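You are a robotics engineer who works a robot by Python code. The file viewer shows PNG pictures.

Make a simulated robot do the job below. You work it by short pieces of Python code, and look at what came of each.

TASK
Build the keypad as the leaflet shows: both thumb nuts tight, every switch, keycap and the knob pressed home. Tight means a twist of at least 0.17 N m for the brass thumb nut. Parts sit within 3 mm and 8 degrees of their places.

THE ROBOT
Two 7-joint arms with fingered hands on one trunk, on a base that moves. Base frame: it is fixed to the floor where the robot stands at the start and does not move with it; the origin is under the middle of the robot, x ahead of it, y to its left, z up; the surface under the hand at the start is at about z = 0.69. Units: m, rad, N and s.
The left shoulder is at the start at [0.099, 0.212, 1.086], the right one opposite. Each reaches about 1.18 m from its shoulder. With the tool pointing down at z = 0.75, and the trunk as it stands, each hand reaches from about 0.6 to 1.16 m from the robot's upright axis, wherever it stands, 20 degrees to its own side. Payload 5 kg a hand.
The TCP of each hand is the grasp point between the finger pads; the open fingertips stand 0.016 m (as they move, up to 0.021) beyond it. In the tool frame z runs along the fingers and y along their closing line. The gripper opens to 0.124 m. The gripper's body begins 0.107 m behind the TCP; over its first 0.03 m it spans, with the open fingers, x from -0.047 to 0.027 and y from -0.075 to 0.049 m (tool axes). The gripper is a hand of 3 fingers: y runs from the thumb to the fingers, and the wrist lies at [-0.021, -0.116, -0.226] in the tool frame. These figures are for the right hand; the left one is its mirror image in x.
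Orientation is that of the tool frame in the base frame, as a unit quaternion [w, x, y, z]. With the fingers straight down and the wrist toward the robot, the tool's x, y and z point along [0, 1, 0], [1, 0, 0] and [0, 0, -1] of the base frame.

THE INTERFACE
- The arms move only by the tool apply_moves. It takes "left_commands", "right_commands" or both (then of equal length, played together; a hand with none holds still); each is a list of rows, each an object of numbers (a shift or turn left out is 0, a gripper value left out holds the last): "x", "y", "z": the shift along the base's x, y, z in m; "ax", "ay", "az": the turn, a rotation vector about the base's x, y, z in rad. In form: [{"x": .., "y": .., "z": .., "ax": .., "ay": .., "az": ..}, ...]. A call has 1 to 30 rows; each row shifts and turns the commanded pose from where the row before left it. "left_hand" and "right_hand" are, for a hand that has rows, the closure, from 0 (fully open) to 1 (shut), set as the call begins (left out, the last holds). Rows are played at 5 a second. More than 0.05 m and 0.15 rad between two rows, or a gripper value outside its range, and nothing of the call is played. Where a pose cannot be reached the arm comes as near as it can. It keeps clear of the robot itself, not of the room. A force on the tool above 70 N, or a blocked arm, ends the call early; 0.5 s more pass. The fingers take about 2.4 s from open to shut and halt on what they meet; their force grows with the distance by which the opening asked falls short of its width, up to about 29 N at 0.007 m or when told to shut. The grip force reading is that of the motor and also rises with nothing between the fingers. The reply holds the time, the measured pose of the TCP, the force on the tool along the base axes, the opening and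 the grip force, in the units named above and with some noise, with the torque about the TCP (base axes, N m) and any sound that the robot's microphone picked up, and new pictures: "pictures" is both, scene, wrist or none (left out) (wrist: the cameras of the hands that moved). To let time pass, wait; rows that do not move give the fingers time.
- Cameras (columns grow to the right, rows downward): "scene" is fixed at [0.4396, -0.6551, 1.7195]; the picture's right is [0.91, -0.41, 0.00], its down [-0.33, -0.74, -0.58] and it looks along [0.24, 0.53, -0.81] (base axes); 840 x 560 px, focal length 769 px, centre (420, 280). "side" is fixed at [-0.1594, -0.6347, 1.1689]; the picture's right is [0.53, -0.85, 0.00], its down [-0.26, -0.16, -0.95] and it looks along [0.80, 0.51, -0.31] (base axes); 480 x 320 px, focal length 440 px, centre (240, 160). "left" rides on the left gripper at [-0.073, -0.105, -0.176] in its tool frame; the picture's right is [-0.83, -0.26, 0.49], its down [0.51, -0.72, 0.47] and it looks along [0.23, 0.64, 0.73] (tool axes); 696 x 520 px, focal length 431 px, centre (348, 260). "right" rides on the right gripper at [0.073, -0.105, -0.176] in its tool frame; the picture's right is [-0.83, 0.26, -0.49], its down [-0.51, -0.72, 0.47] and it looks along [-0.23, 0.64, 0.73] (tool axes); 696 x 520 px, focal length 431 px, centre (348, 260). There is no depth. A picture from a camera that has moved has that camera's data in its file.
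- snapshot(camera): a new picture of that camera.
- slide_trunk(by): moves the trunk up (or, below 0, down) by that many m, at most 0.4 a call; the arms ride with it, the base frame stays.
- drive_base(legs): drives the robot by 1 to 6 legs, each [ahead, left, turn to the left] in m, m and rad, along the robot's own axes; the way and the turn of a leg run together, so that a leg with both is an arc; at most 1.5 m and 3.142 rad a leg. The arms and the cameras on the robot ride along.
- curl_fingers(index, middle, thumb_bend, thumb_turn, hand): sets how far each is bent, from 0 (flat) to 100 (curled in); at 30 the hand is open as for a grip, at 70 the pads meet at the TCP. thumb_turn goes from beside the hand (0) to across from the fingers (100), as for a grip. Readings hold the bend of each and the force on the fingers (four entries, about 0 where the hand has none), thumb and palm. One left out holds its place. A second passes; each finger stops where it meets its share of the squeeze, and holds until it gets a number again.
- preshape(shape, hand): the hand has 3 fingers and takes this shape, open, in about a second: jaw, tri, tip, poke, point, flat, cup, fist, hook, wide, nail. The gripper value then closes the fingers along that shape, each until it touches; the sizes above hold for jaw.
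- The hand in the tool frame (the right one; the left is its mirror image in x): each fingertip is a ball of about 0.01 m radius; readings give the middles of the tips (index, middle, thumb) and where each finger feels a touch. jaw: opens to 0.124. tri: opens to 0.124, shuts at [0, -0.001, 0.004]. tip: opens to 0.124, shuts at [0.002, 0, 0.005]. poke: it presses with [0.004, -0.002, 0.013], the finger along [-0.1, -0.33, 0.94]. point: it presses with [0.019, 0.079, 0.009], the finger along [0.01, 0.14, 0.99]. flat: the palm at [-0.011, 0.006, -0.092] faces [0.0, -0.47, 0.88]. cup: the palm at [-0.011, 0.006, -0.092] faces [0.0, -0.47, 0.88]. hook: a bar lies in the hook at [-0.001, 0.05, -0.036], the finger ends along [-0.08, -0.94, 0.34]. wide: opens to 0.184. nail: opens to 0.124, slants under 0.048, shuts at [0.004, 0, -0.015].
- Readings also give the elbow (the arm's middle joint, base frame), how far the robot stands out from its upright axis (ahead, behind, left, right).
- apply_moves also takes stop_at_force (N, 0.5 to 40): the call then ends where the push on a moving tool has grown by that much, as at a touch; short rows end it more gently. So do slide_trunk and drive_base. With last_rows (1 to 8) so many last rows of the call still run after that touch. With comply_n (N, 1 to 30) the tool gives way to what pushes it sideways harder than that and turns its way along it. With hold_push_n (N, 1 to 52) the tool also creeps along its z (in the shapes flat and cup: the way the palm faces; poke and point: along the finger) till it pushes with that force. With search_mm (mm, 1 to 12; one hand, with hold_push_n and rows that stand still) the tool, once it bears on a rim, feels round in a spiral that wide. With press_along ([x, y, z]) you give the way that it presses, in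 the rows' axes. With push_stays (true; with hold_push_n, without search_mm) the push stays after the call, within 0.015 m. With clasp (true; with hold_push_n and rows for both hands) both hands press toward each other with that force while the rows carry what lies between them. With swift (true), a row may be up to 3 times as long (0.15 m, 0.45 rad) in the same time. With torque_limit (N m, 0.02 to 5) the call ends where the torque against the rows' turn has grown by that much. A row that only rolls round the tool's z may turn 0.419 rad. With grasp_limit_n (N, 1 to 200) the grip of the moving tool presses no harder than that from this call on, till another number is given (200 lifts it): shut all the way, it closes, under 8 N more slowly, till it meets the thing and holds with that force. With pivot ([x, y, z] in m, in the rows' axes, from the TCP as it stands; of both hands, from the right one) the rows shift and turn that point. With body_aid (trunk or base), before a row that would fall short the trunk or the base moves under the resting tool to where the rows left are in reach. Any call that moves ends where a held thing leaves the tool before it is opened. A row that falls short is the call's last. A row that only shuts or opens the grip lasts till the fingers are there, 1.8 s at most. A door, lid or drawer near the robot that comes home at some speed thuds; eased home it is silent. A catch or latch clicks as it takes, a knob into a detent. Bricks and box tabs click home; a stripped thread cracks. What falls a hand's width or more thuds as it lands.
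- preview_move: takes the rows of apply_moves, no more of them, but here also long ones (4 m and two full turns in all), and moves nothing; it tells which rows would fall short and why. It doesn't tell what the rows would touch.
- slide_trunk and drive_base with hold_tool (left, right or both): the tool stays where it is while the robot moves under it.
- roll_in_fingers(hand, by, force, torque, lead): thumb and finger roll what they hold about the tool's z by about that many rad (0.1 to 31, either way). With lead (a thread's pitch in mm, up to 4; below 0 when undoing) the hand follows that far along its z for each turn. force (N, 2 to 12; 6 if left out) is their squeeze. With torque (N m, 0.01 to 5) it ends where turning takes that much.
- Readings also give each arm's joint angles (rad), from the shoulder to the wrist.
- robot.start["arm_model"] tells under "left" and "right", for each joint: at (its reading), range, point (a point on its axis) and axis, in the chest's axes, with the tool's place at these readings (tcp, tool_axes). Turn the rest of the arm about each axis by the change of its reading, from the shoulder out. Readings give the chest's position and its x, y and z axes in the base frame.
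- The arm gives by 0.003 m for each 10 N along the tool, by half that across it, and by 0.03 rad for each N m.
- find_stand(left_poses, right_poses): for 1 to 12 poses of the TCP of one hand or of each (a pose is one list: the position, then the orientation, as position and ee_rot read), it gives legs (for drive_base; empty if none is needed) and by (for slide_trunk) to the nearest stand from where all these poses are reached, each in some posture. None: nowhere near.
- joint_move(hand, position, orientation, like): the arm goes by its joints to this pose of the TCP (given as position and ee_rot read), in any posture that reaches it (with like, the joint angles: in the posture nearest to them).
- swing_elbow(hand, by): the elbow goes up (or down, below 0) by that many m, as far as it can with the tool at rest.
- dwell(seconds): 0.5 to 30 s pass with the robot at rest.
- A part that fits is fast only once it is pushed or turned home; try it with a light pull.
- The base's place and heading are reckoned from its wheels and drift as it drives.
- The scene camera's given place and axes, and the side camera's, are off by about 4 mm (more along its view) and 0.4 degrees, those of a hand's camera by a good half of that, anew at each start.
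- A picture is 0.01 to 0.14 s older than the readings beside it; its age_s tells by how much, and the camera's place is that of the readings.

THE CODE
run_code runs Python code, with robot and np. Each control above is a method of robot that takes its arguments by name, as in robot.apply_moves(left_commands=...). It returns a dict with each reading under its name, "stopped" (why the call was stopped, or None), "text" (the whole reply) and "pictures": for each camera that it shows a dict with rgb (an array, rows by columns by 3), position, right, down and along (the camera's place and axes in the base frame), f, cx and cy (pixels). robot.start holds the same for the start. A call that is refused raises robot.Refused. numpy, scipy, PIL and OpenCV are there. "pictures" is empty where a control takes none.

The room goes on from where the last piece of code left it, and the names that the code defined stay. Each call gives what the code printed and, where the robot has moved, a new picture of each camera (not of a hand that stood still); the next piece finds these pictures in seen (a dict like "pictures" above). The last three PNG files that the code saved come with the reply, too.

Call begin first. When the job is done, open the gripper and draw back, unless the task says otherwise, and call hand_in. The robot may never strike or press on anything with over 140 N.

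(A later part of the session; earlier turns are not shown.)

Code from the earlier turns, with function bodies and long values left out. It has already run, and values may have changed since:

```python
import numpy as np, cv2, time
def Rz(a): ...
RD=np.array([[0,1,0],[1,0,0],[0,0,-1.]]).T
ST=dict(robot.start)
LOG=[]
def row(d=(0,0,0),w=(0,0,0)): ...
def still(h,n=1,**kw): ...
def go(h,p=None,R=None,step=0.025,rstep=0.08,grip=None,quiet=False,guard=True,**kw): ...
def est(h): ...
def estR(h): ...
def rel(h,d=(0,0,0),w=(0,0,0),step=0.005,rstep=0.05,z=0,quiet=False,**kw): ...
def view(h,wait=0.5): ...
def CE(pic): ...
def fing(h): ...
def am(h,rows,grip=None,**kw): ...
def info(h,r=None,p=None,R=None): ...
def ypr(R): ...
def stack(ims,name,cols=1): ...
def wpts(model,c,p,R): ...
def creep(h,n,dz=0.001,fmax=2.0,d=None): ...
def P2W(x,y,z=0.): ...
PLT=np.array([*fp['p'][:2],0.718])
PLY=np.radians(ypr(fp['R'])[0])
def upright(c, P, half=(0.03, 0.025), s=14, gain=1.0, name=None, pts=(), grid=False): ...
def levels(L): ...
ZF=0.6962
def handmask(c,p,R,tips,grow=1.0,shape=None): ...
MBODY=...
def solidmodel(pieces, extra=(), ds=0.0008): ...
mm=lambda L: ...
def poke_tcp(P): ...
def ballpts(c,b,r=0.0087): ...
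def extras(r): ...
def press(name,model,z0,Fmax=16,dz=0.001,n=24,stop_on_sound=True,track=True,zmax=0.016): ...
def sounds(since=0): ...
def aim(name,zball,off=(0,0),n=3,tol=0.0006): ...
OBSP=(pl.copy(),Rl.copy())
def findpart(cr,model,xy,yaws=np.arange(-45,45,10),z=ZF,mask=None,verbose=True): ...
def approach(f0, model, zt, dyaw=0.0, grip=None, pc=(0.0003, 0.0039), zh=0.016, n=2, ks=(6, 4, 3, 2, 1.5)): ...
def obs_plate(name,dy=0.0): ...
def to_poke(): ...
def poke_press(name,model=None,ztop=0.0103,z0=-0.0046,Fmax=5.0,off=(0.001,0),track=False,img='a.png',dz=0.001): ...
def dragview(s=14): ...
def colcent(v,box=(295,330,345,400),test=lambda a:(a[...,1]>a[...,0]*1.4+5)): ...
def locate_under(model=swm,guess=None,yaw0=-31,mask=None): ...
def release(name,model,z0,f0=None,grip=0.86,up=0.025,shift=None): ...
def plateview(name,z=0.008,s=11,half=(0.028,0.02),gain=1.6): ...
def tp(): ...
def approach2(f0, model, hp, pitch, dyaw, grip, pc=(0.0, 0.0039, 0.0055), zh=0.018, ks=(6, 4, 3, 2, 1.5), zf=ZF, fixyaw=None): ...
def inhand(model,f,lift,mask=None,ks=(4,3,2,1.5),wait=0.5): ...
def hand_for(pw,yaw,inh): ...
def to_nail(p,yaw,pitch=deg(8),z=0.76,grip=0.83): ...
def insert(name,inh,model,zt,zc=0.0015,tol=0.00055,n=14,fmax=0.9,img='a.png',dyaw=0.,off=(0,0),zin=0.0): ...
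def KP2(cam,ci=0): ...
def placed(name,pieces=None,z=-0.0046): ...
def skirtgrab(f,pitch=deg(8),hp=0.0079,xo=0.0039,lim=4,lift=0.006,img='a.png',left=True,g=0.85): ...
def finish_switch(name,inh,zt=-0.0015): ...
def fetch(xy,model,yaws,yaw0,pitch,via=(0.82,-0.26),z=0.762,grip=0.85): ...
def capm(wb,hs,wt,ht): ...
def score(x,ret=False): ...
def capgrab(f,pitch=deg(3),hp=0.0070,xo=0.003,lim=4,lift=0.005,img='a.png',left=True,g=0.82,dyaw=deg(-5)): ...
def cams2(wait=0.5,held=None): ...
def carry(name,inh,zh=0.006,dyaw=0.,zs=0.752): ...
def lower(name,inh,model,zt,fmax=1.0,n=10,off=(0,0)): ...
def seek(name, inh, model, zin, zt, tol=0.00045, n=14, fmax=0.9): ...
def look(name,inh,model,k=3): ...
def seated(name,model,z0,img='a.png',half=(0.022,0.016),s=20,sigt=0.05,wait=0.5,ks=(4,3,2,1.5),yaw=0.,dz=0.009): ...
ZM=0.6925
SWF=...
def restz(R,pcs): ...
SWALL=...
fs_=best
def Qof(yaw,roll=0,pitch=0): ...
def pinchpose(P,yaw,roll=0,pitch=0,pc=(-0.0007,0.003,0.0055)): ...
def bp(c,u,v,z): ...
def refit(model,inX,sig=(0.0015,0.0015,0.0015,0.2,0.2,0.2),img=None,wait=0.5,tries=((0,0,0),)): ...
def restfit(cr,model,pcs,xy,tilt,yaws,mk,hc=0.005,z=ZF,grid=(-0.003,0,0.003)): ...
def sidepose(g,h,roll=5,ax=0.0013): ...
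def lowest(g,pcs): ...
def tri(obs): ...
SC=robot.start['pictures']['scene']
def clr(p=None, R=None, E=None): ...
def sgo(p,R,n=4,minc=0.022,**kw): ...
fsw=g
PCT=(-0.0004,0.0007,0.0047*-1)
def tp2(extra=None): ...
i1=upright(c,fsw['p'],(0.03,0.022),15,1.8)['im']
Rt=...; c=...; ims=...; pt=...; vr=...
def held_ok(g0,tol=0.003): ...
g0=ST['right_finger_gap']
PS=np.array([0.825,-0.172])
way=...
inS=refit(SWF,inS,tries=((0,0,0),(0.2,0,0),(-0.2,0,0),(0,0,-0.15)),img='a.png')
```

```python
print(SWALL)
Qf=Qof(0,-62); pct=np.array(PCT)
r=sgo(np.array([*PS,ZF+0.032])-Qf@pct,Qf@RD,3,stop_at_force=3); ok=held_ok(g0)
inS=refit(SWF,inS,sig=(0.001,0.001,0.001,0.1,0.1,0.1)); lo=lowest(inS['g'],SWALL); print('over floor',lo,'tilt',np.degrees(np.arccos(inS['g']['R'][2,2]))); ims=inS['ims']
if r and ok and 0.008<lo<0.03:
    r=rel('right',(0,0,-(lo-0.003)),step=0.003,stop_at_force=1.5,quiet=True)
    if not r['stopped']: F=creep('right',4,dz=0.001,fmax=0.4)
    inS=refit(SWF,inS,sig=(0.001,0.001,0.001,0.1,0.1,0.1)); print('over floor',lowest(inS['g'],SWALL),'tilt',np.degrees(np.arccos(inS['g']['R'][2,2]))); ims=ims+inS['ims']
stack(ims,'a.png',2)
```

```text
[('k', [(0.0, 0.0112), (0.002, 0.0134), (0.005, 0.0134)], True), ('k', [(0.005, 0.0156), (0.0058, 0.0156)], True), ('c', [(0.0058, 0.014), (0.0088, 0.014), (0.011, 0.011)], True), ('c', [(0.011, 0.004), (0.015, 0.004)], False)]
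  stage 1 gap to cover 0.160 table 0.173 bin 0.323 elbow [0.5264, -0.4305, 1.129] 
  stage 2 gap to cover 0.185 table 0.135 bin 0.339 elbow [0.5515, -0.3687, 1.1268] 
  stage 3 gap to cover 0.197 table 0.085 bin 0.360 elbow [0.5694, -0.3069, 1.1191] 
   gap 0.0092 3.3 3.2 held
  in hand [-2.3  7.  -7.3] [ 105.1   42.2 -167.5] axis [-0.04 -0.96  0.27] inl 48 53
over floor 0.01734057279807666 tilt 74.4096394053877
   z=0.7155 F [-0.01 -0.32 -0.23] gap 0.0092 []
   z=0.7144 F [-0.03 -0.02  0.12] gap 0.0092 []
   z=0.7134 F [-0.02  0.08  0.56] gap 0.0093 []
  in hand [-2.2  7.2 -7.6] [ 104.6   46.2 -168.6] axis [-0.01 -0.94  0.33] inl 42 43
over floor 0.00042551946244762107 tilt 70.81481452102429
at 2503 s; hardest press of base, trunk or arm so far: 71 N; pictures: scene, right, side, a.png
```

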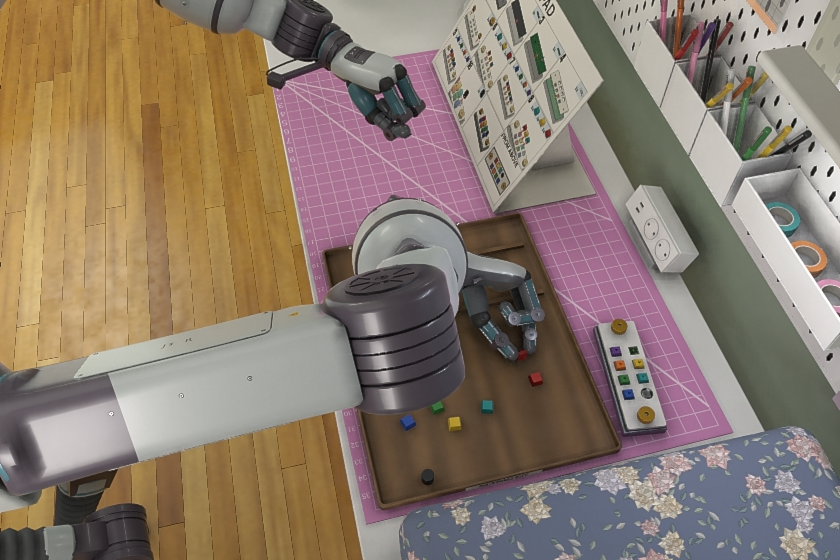

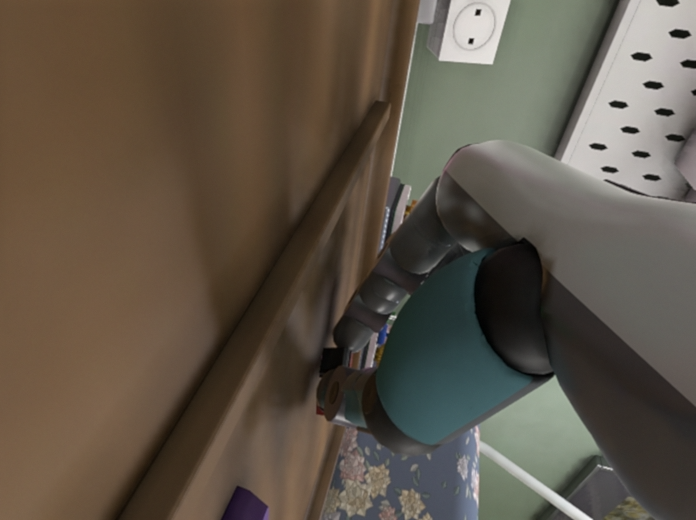

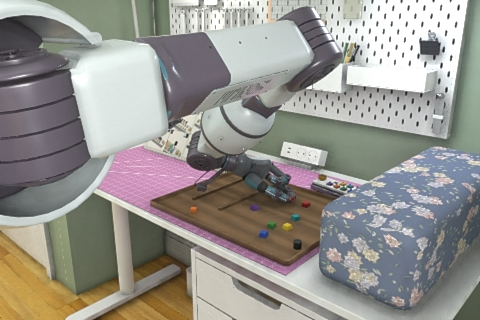

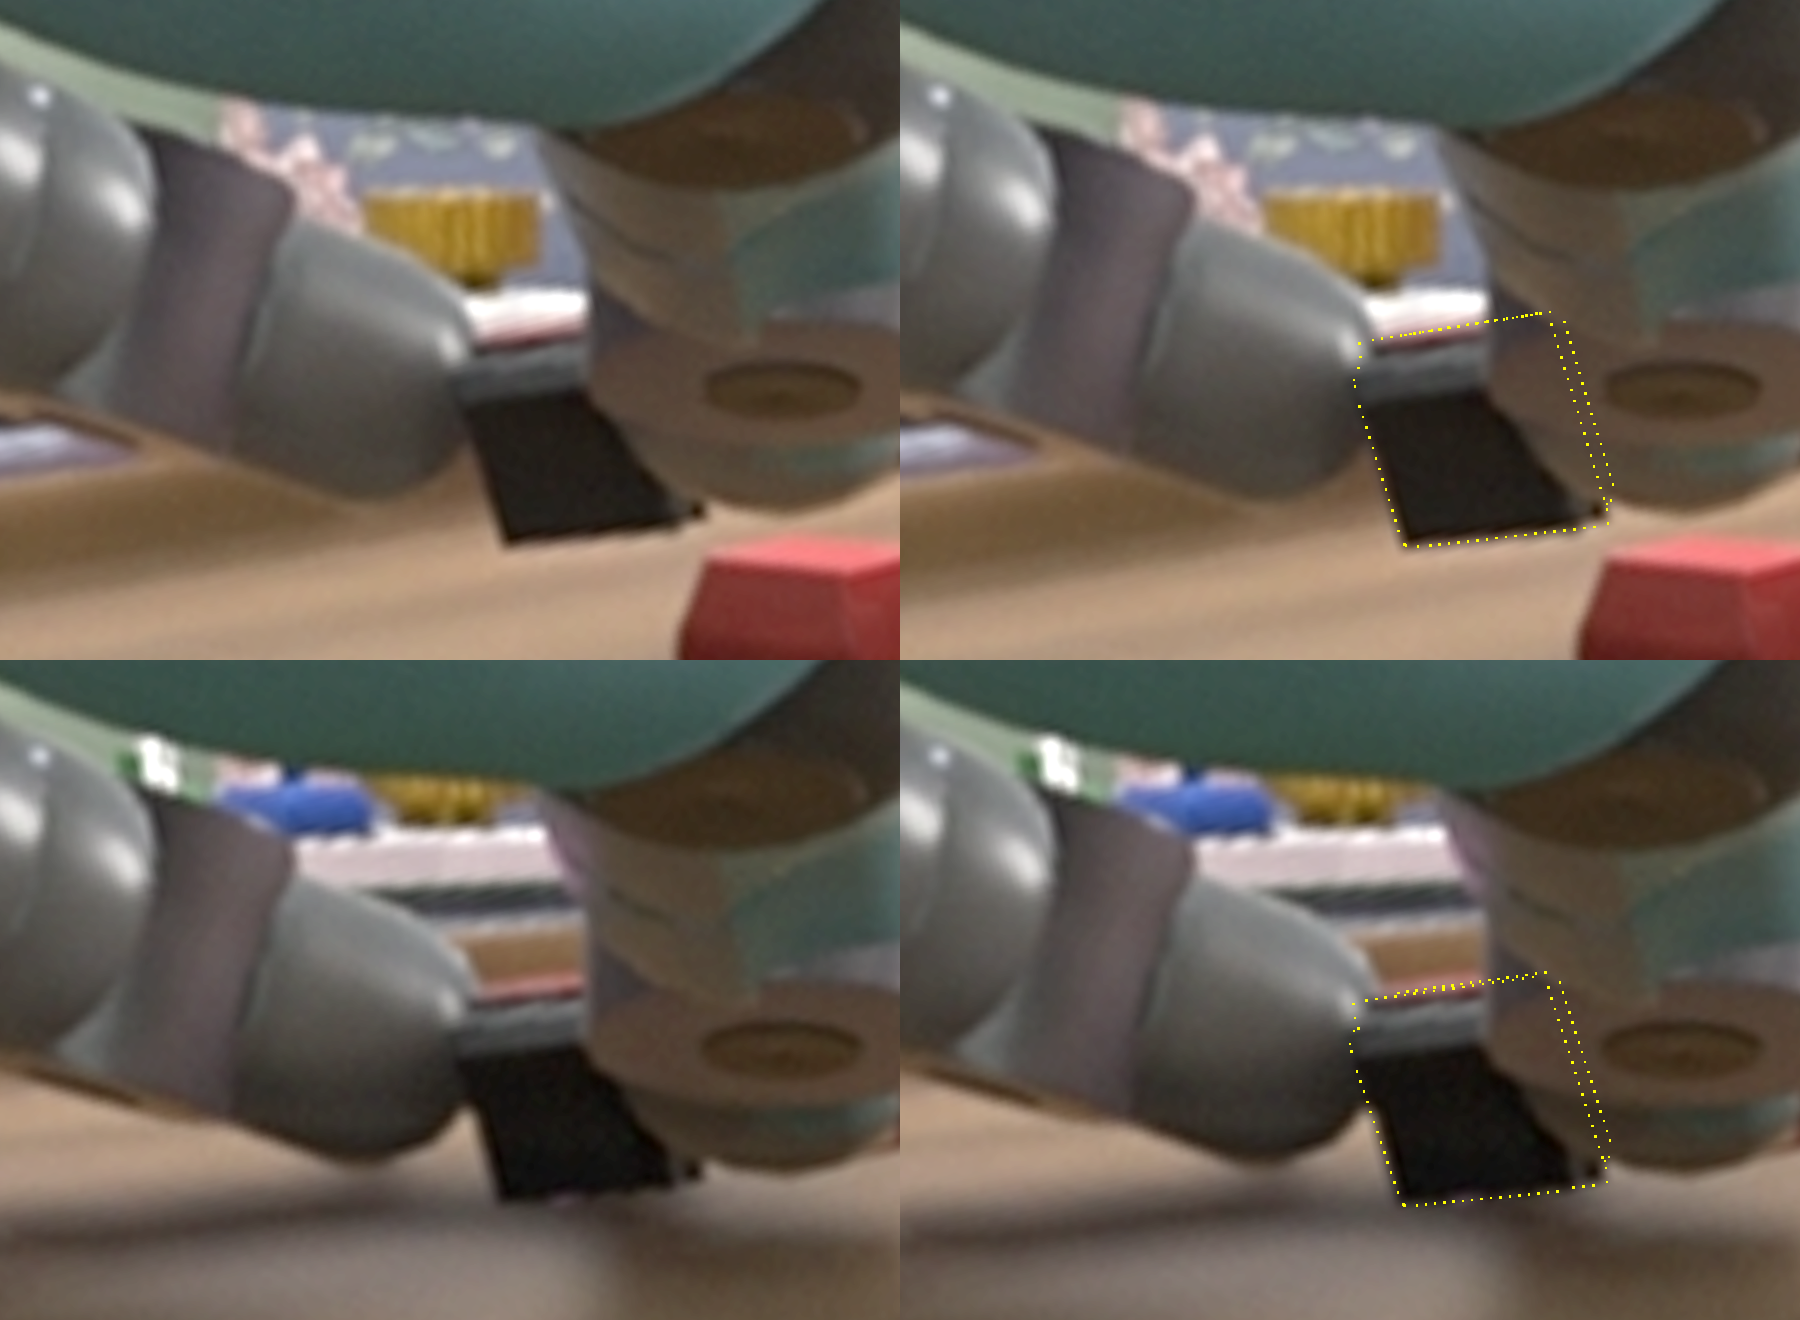

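```python
P=est('right')+estR('right')@RD.T@pct; Qf=Qof(0,-65)
r=go('right',P+[0,0,0.001]-Qf@pct,Qf@RD,step=0.002,rstep=0.03,stop_at_force=1.5,quiet=True)
F=creep('right',2,dz=0.0008,fmax=0.35)
r=still('right',5,grip=0.78); fing('right'); print(extras(r))
vr=view('right'); i1=upright(CE(vr),[*PS,ZF+0.009],(0.03,0.022),15,1.7)['im']
rel('right',(0,0,0.025),step=0.004,quiet=True)
p,R=pinchpose([*PS,ZF+0.045],0,0,pc=PCT); r=sgo(p,R,3)
vr=view('right'); cr=CE(vr); mk=handmask(cr,est('right'),estR('right'),vr['tips'])|MBODY
gs=[restfit(cr,SWF,SWALL,PS+[-0.002,-0.003],t,(-15,0,15),mk,hc=0.0065) for t in (70,124)]
g=max(gs,key=lambda g:g['inl']/g['n'])
stack([i1,upright(cr,g['c'],(0.03,0.022),15,1.5,pts=[wpts(SWF,cr,g['p'],g['R'])])['im']],'a.png',2)
```

```text
z=0.7135 F [0.12 0.74 0.13] gap 0.0093 []
   z=0.7129 F [-0.09  0.1   0.49] gap 0.0093 []
  tips [[0.0019, 0.0239, 0.0051], [-0.0133, -0.0038, -0.0568], [0.0006, -0.0249, 0.0045]] forces [0.0, 0.0, 0.0, 0.1, 0.0, 0.0] gap 0.0283 gf 0.0
[('hardest press of base, trunk or arm so far', '71 N'), ('stops so far', 1)]
  stage 1 gap to cover 0.183 table 0.150 bin 0.334 elbow [0.5455, -0.3841, 1.1315] 
  stage 2 gap to cover 0.146 table 0.191 bin 0.314 elbow [0.5069, -0.4645, 1.1238] 
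  stage 3 gap to cover 0.101 table 0.202 bin 0.297 elbow [0.454, -0.5373, 1.0957] 
numpy/_core/fromnumeric.py:3860: RuntimeWarning: Mean of empty slice.
  return _methods._mean(a, axis=axis, dtype=dtype,
  middle [ 0.8189 -0.1814  0.7041] ypr [12.7 -0.  70. ] inl 26 32
  middle [ 0.8204 -0.1823  0.7033] ypr [  0.4  -0.  124. ] inl 32 38
at 2517 s; hardest press of base, trunk or arm so far: 71 N; pictures: scene, right, side, a.png
```

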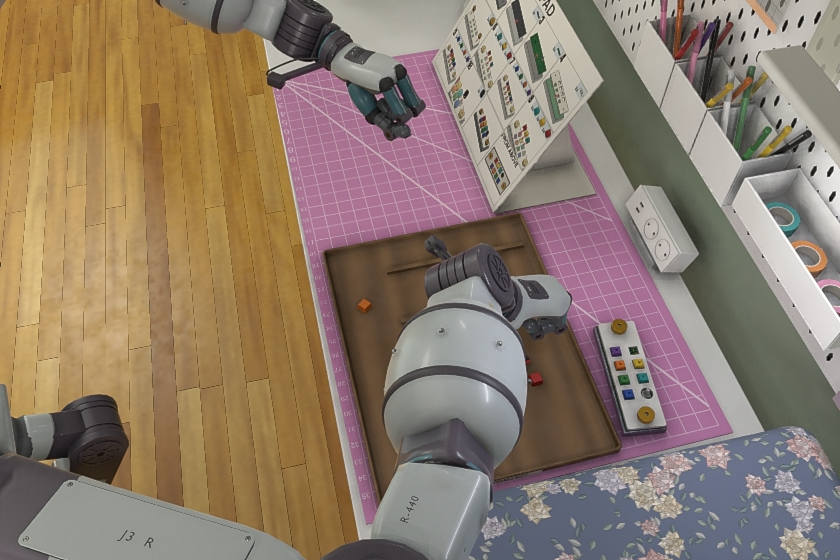

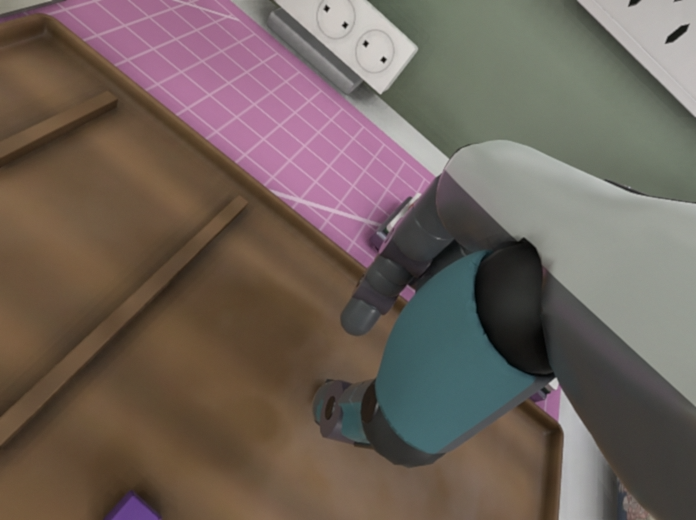

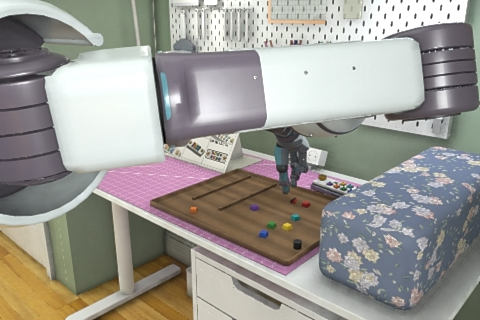

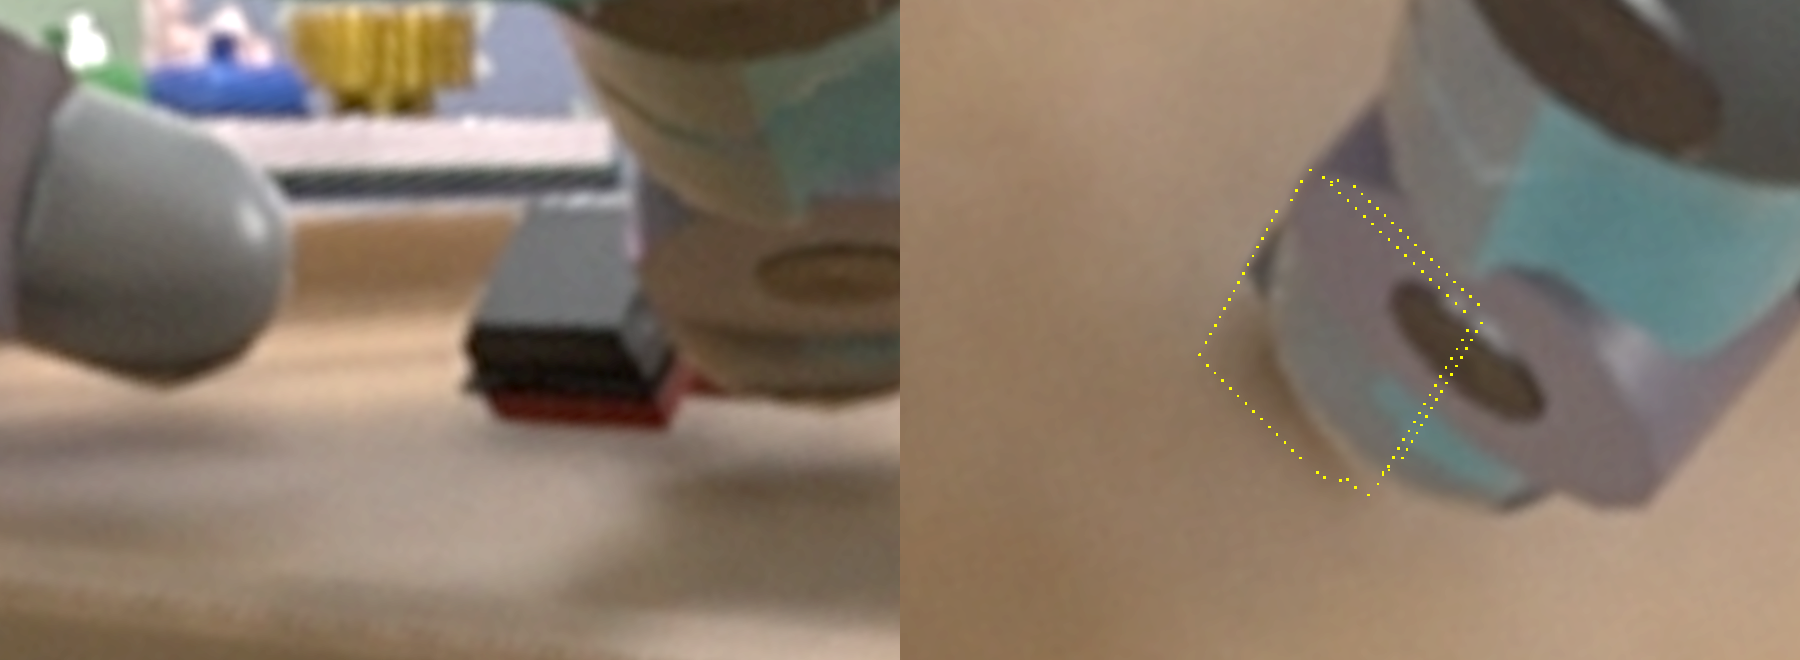

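```python
p,R=pinchpose([0.812,-0.20,ZF+0.04],0,0,pc=PCT); r=sgo(p,R,1)
vr=view('right'); cr=CE(vr); mk=handmask(cr,est('right'),estR('right'),vr['tips'])|MBODY
SWA=solidmodel([(c,L,True) for c,L,u in SWALL])
gs=[restfit(cr,SWA,SWALL,[0.82,-0.186],t,(-15,0,15),mk,hc=0.0065) for t in (124,132,140)]
g=max(gs,key=lambda g:g['inl']/g['n'])
stack([upright(cr,g['c'],(0.02,0.016),22,1.6)['im'],upright(cr,g['c'],(0.02,0.016),22,1.6,pts=[wpts(SWA,cr,g['p'],g['R'])])['im']],'a.png',2)
```

```text
stage 1 gap to cover 0.088 table 0.197 bin 0.304 elbow [0.4316, -0.5555, 1.0966] 
  middle [ 0.8218 -0.188   0.7033] ypr [-11.1  -0.  124.1] inl 67 111
  middle [ 0.8221 -0.1879  0.7034] ypr [ -5.7  -0.  132.1] inl 74 112
  middle [ 0.8219 -0.1874  0.704 ] ypr [ -1.7   0.  140. ] inl 87 113
at 2518 s; hardest press of base, trunk or arm so far: 71 N; pictures: scene, right, side, a.png
```

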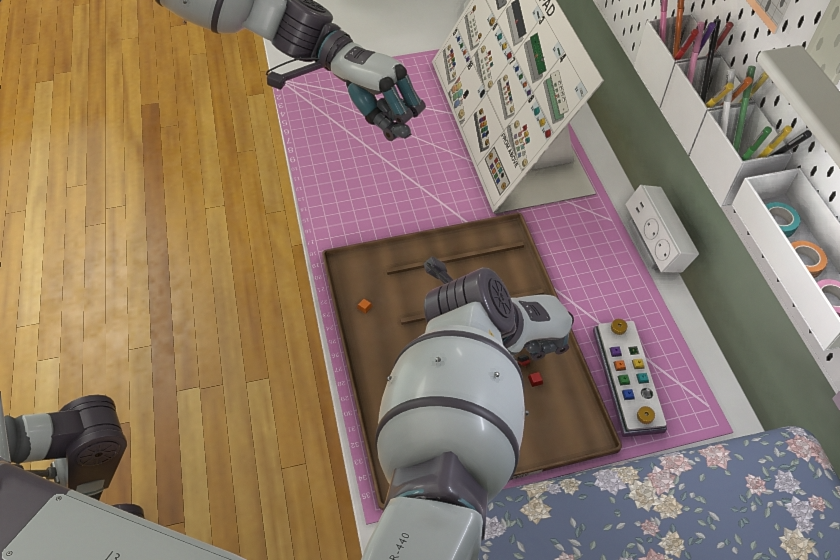

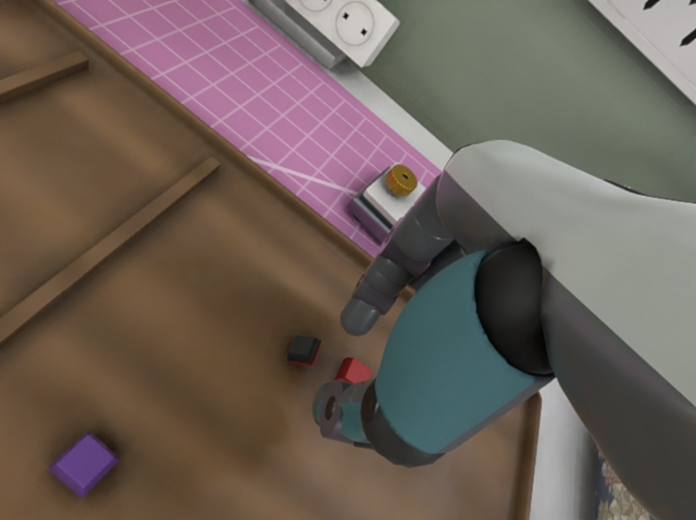

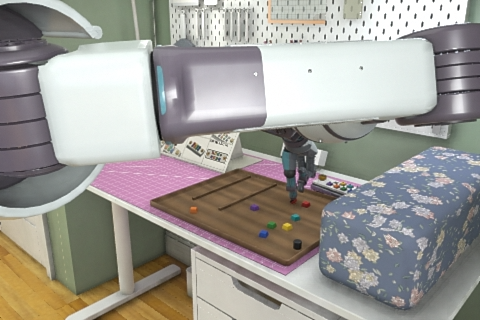

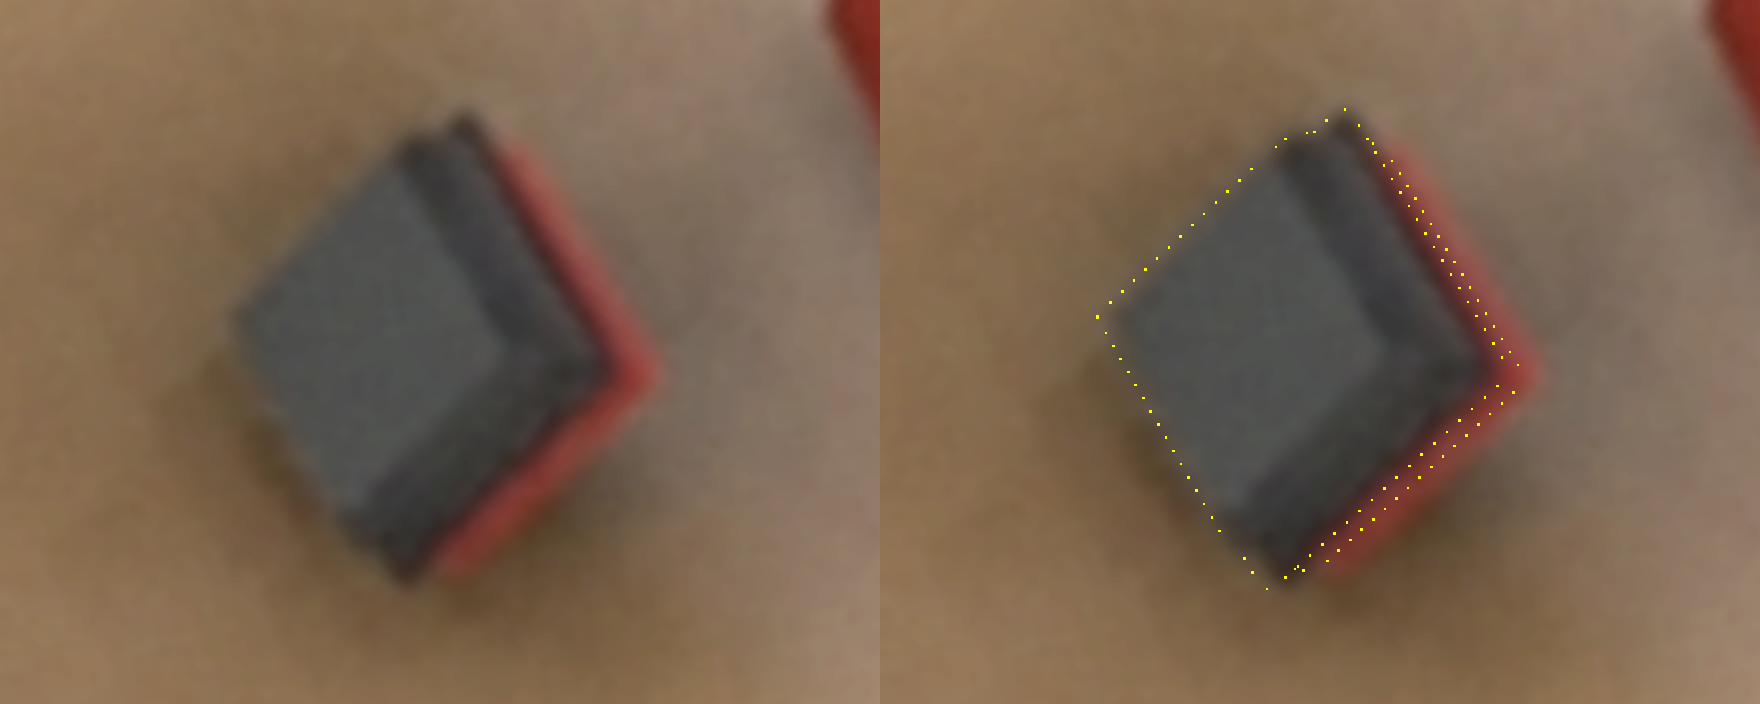

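```python
go('left',[0.70,0.44,0.93],OBSP[1],step=0.03)
def swpose(g,h,roll,d=0.0035,z=ZF):
    a=g['R'][:,2].copy(); a[2]=0; a/=np.linalg.norm(a); ya=np.degrees(np.arctan2(a[1],a[0]))+90
    P=g['p']+g['R']@[0,0,0.0054]+a*d; P[2]=z+h
    return pinchpose(P,ya-3.5,roll,2.0,pc=(-0.0012,0.0010,-0.0046))
def swrefit(g,z=ZF,tilts=(138,),grid=(-0.0015,0,0.0015)):
    vr=view('right'); cr=CE(vr); mk=handmask(cr,est('right'),estR('right'),vr['tips'])|MBODY
    gs=[restfit(cr,SWA,SWALL,g['c'],t,(ypr(g['R'])[0],),mk,hc=0.0065,z=z,grid=grid) for t in tilts]; g2=max(gs,key=lambda g:g['inl']); g2['cr']=cr; return g2
p,R=swpose(g,0.026,0); r=sgo(p,R,1,step=0.004,stop_at_force=2,grip=0.78)
g2=swrefit(g,tilts=(132,138,144))
if g2['inl']>0.6*g2['n']: g=g2
i1=upright(g2['cr'],g['c'],(0.03,0.022),15,1.6,pts=[wpts(SWA,g2['cr'],g['p'],g['R'])])['im']
p,R=swpose(g,0.0142,0); r=sgo(p,R,1,step=0.002,stop_at_force=1.5); info('right'); fing('right'); ims=[i1]
if r and max(ST['right_finger forces'])<1:
    p0=est('right'); Qh=estR('right')@RD.T; inS=dict(p=Qh.T@(g['p']-p0),R=Qh.T@g['R'])
    r=still('right',9,grip=1.0,grasp_limit_n=3); info('right',r); fing('right')
    if min(ST['right_finger forces'][0],ST['right_finger forces'][4])>1.2 and ST['right_finger_gap']>0.007:
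        rel('right',(0,0,0.008),step=0.002,quiet=True); fing('right')
    inS=refit(SWA,inS,sig=(0.0015,0.0015,0.001,0.1,0.1,0.1)); ims+=inS['ims']
stack(ims,'a.png',2)
```

```text
L t=2520.6 p=[0.6994 0.4407 0.9291] est=[0.6995 0.4406 0.9292] F=[-0.6, 0.2, -1.8] T=[0.02, -0.02, -0.01] gap=0.0000 gf=0.1 elz=1.09 eR=[-0.001, 0.002, 0.003] |hardest press of base, trunk or arm so far: 71 N |stops so far: 1
  stage 1 gap to cover 0.082 table 0.178 bin 0.309 elbow [0.4481, -0.542, 1.0897] 
  middle [ 0.8222 -0.1884  0.7034] ypr [ -3.9  -0.  132.1] inl 68 89
  middle [ 0.822  -0.1879  0.7038] ypr [ -1.4   0.  138. ] inl 73 81
  middle [ 0.8218 -0.1876  0.7042] ypr [  0.5   0.  143.9] inl 60 69
  stage 1 gap to cover 0.072 table 0.166 bin 0.311 elbow [0.4492, -0.5389, 1.0809] 
R t=2524.4 p=[ 0.8226 -0.191   0.7146] est=[ 0.8228 -0.1916  0.7149] F=[-0.3, -0.7, 0.2] T=[0.05, 0.03, -0.04] gap=0.0283 gf=0.1 elz=1.08
  tips [[0.0019, 0.0239, 0.0051], [-0.0133, -0.0038, -0.0568], [0.0006, -0.0249, 0.0045]] forces [0.0, 0.0, 0.1, 0.0, 0.6, 0.0] gap 0.0283 gf 0.1
R t=2527.2 p=[ 0.8226 -0.1912  0.7148] est=[ 0.8228 -0.1916  0.7149] F=[0.6, -0.3, 0.6] T=[0.01, 0.02, -0.02] gap=0.0088 gf=2.6 elz=1.08 |left_mean force: [0.01, 0.01, 0.09] |right_mean force: [-0.13, 0.03, 0.7] |right_touch: [[0.0026, 0.0066, 0.0059], None, [0.0, -0.0083, 0.0051]] |hardest press of base, trunk or arm so far: 71 N |stops so far: 1
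  tips [[0.003, 0.0152, 0.0058], [-0.0132, -0.0055, -0.0642], [-0.0003, -0.0172, 0.0041]] forces [3.4, 0.0, 0.0, 0.0, 3.5, 0.0] gap 0.0088 gf 2.6
  tips [[0.003, 0.0152, 0.0058], [-0.0132, -0.0055, -0.0642], [-0.0003, -0.0172, 0.0041]] forces [3.5, 0.0, 0.0, 0.0, 3.5, 0.0] gap 0.0081 gf 2.9
  in hand [-0.9  7.7 -6.1] [  9.2   2.4 137.4] axis [ 0.05 -0.68 -0.73] inl 34 41
at 2529 s; hardest press of base, trunk or arm so far: 71 N; pictures: scene, right, left, side, a.png
```

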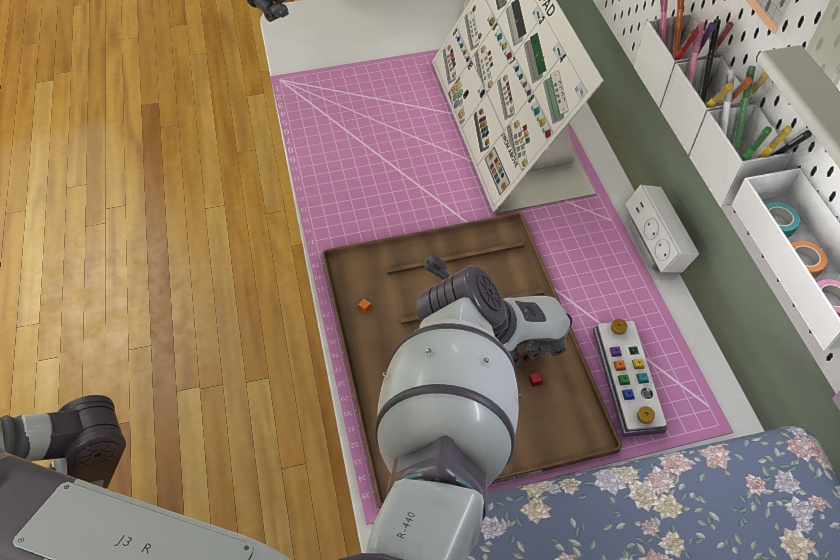

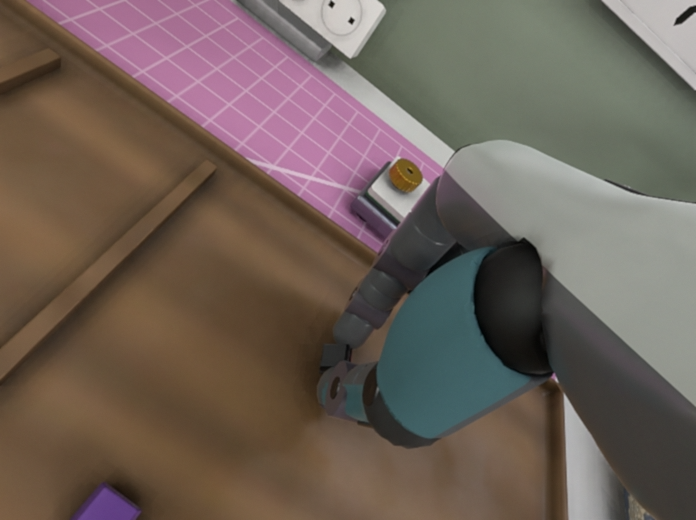

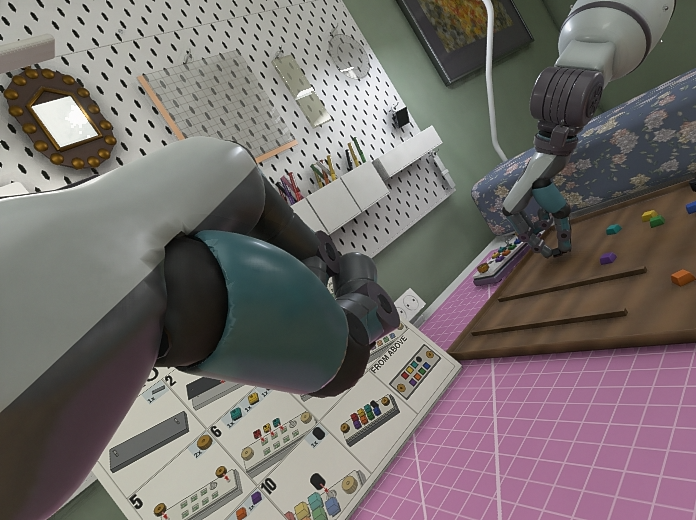

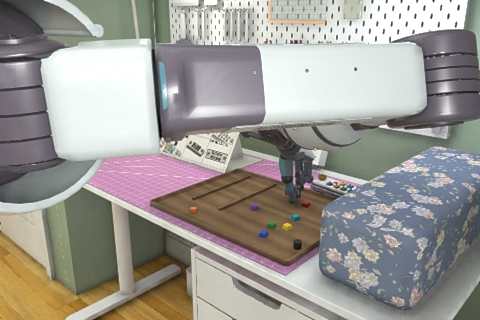

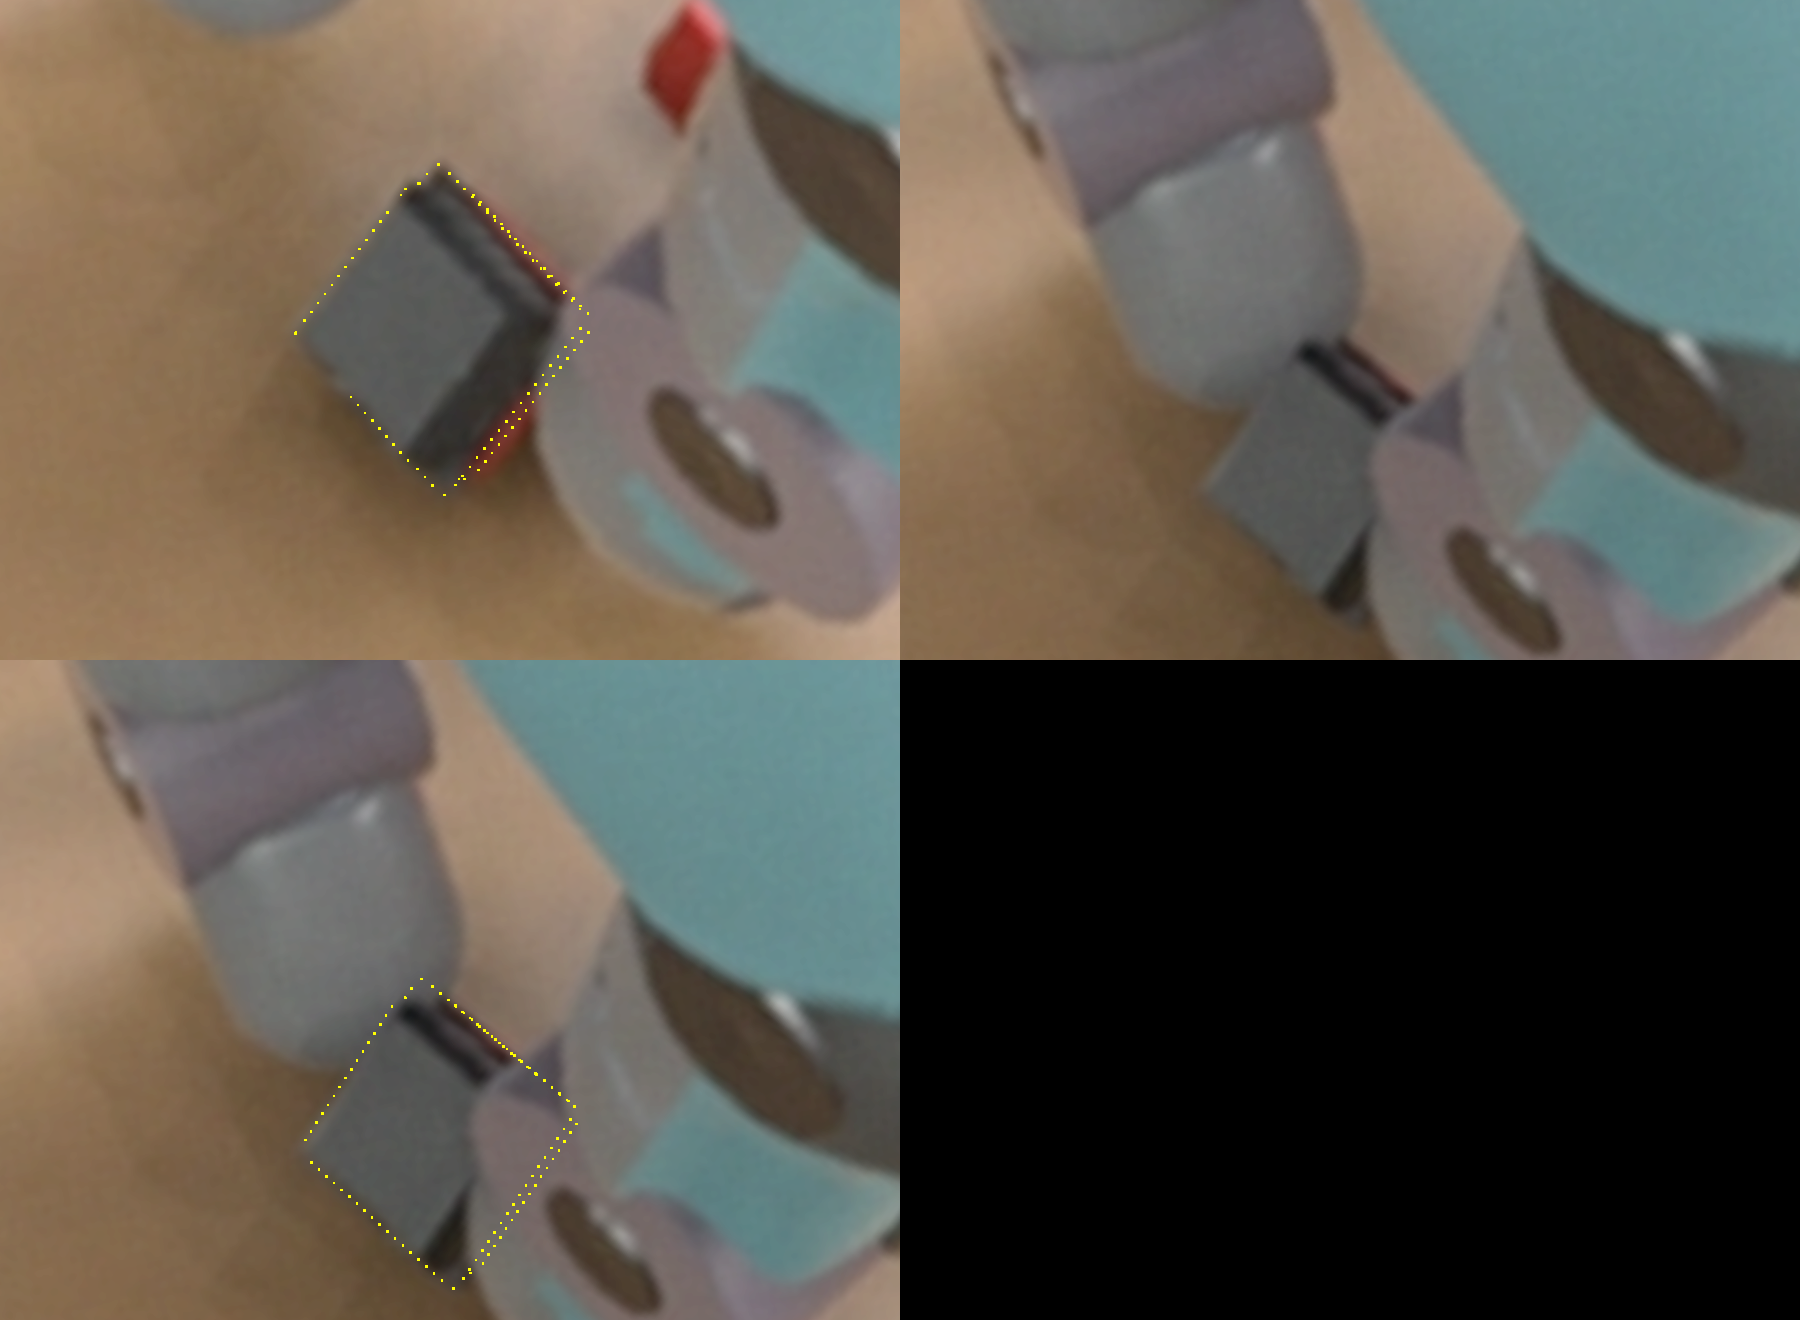

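```python
print([np.round(bp(SC,u,v,0.693),3) for u,v in ((497,210),(432,62),(325,250),(524,213))])
g0=ST['right_finger_gap']; PM=np.array([0.77,0.185]); pc2=np.array((-0.0012,0.0010,-0.0046))
for P,ya in (([0.822,-0.18,0.735],-3),([0.80,0.0,0.738],-5),([*PM,0.735],-8),([*PM,ZM+0.021],-8)):
    p,R=pinchpose(P,ya,0,2,pc=pc2); r=sgo(p,R,1,stop_at_force=3,step=0.012)
    if r is None or not held_ok(g0): break
else:
    F=creep('right',9,dz=0.001,fmax=0.45)
    inS=refit(SWA,inS,sig=(0.001,0.001,0.001,0.05,0.05,0.05)); g=inS['g']; g['c']=g['p']+g['R']@[0,0,0.0065]; print(g['p'][2]-restz(g['R'],SWALL))
    r=still('right',5,grip=0.76); fing('right')
    rel('right',(0,0,0.012),step=0.003,quiet=True); rel('right',(-0.005,0,0.005),step=0.004,quiet=True)
    g2=swrefit(g,z=ZM,tilts=(132,138),grid=(-0.002,0,0.002))
    stack(inS['ims']+[upright(g2['cr'],g2['c'],(0.03,0.022),15,1.3,pts=[wpts(SWA,g2['cr'],g2['p'],g2['R'])])['im']],'a.png',2)
```

```text
[array([0.928, 0.097, 0.693]), array([0.992, 0.508, 0.693]), array([0.622, 0.138, 0.693]), array([0.967, 0.072, 0.693])]
  stage 1 gap to cover 0.093 table 0.191 bin 0.308 elbow [0.4509, -0.5342, 1.0932] 
   gap 0.0081 3.5 3.4 held
  stage 1 gap to cover 0.159 table 0.195 bin 0.366 elbow [0.5351, -0.4115, 1.0891] 
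   gap 0.0081 3.5 3.4 held
  stage 1 gap to cover 0.195 table 0.192 bin 0.431 elbow [0.5784, -0.2401, 1.0731] 
   gap 0.0081 3.5 3.5 held
  stage 1 gap to cover 0.182 table 0.169 bin 0.434 elbow [0.5789, -0.2389, 1.0569] 
   gap 0.0081 3.5 3.4 held
   z=0.7164 F [-0.64 -0.16  0.2 ] gap 0.0081 []
   z=0.7156 F [-0.4   0.25  0.21] gap 0.0081 []
   z=0.7148 F [-0.35  0.51  0.5 ] gap 0.0081 []
  in hand [-1.1  7.5 -6.3] [  9.3   2.6 137.3] axis [ 0.   -0.68 -0.73] inl 50 56
0.6960523823047307
  tips [[0.002, 0.0238, 0.0053], [-0.0131, -0.0041, -0.0569], [0.0005, -0.0248, 0.0043]] forces [0.1, 0.0, 0.0, 0.0, 0.0, 0.1] gap 0.0286 gf 0.1
  middle [0.7699 0.1874 0.6997] ypr [  2.7   0.1 131.9] inl 77 110
  middle [0.7698 0.1875 0.7002] ypr [  1.9   0.  138. ] inl 72 109
at 2557 s; hardest press of base, trunk or arm so far: 71 N; pictures: scene, right, side, a.png
```

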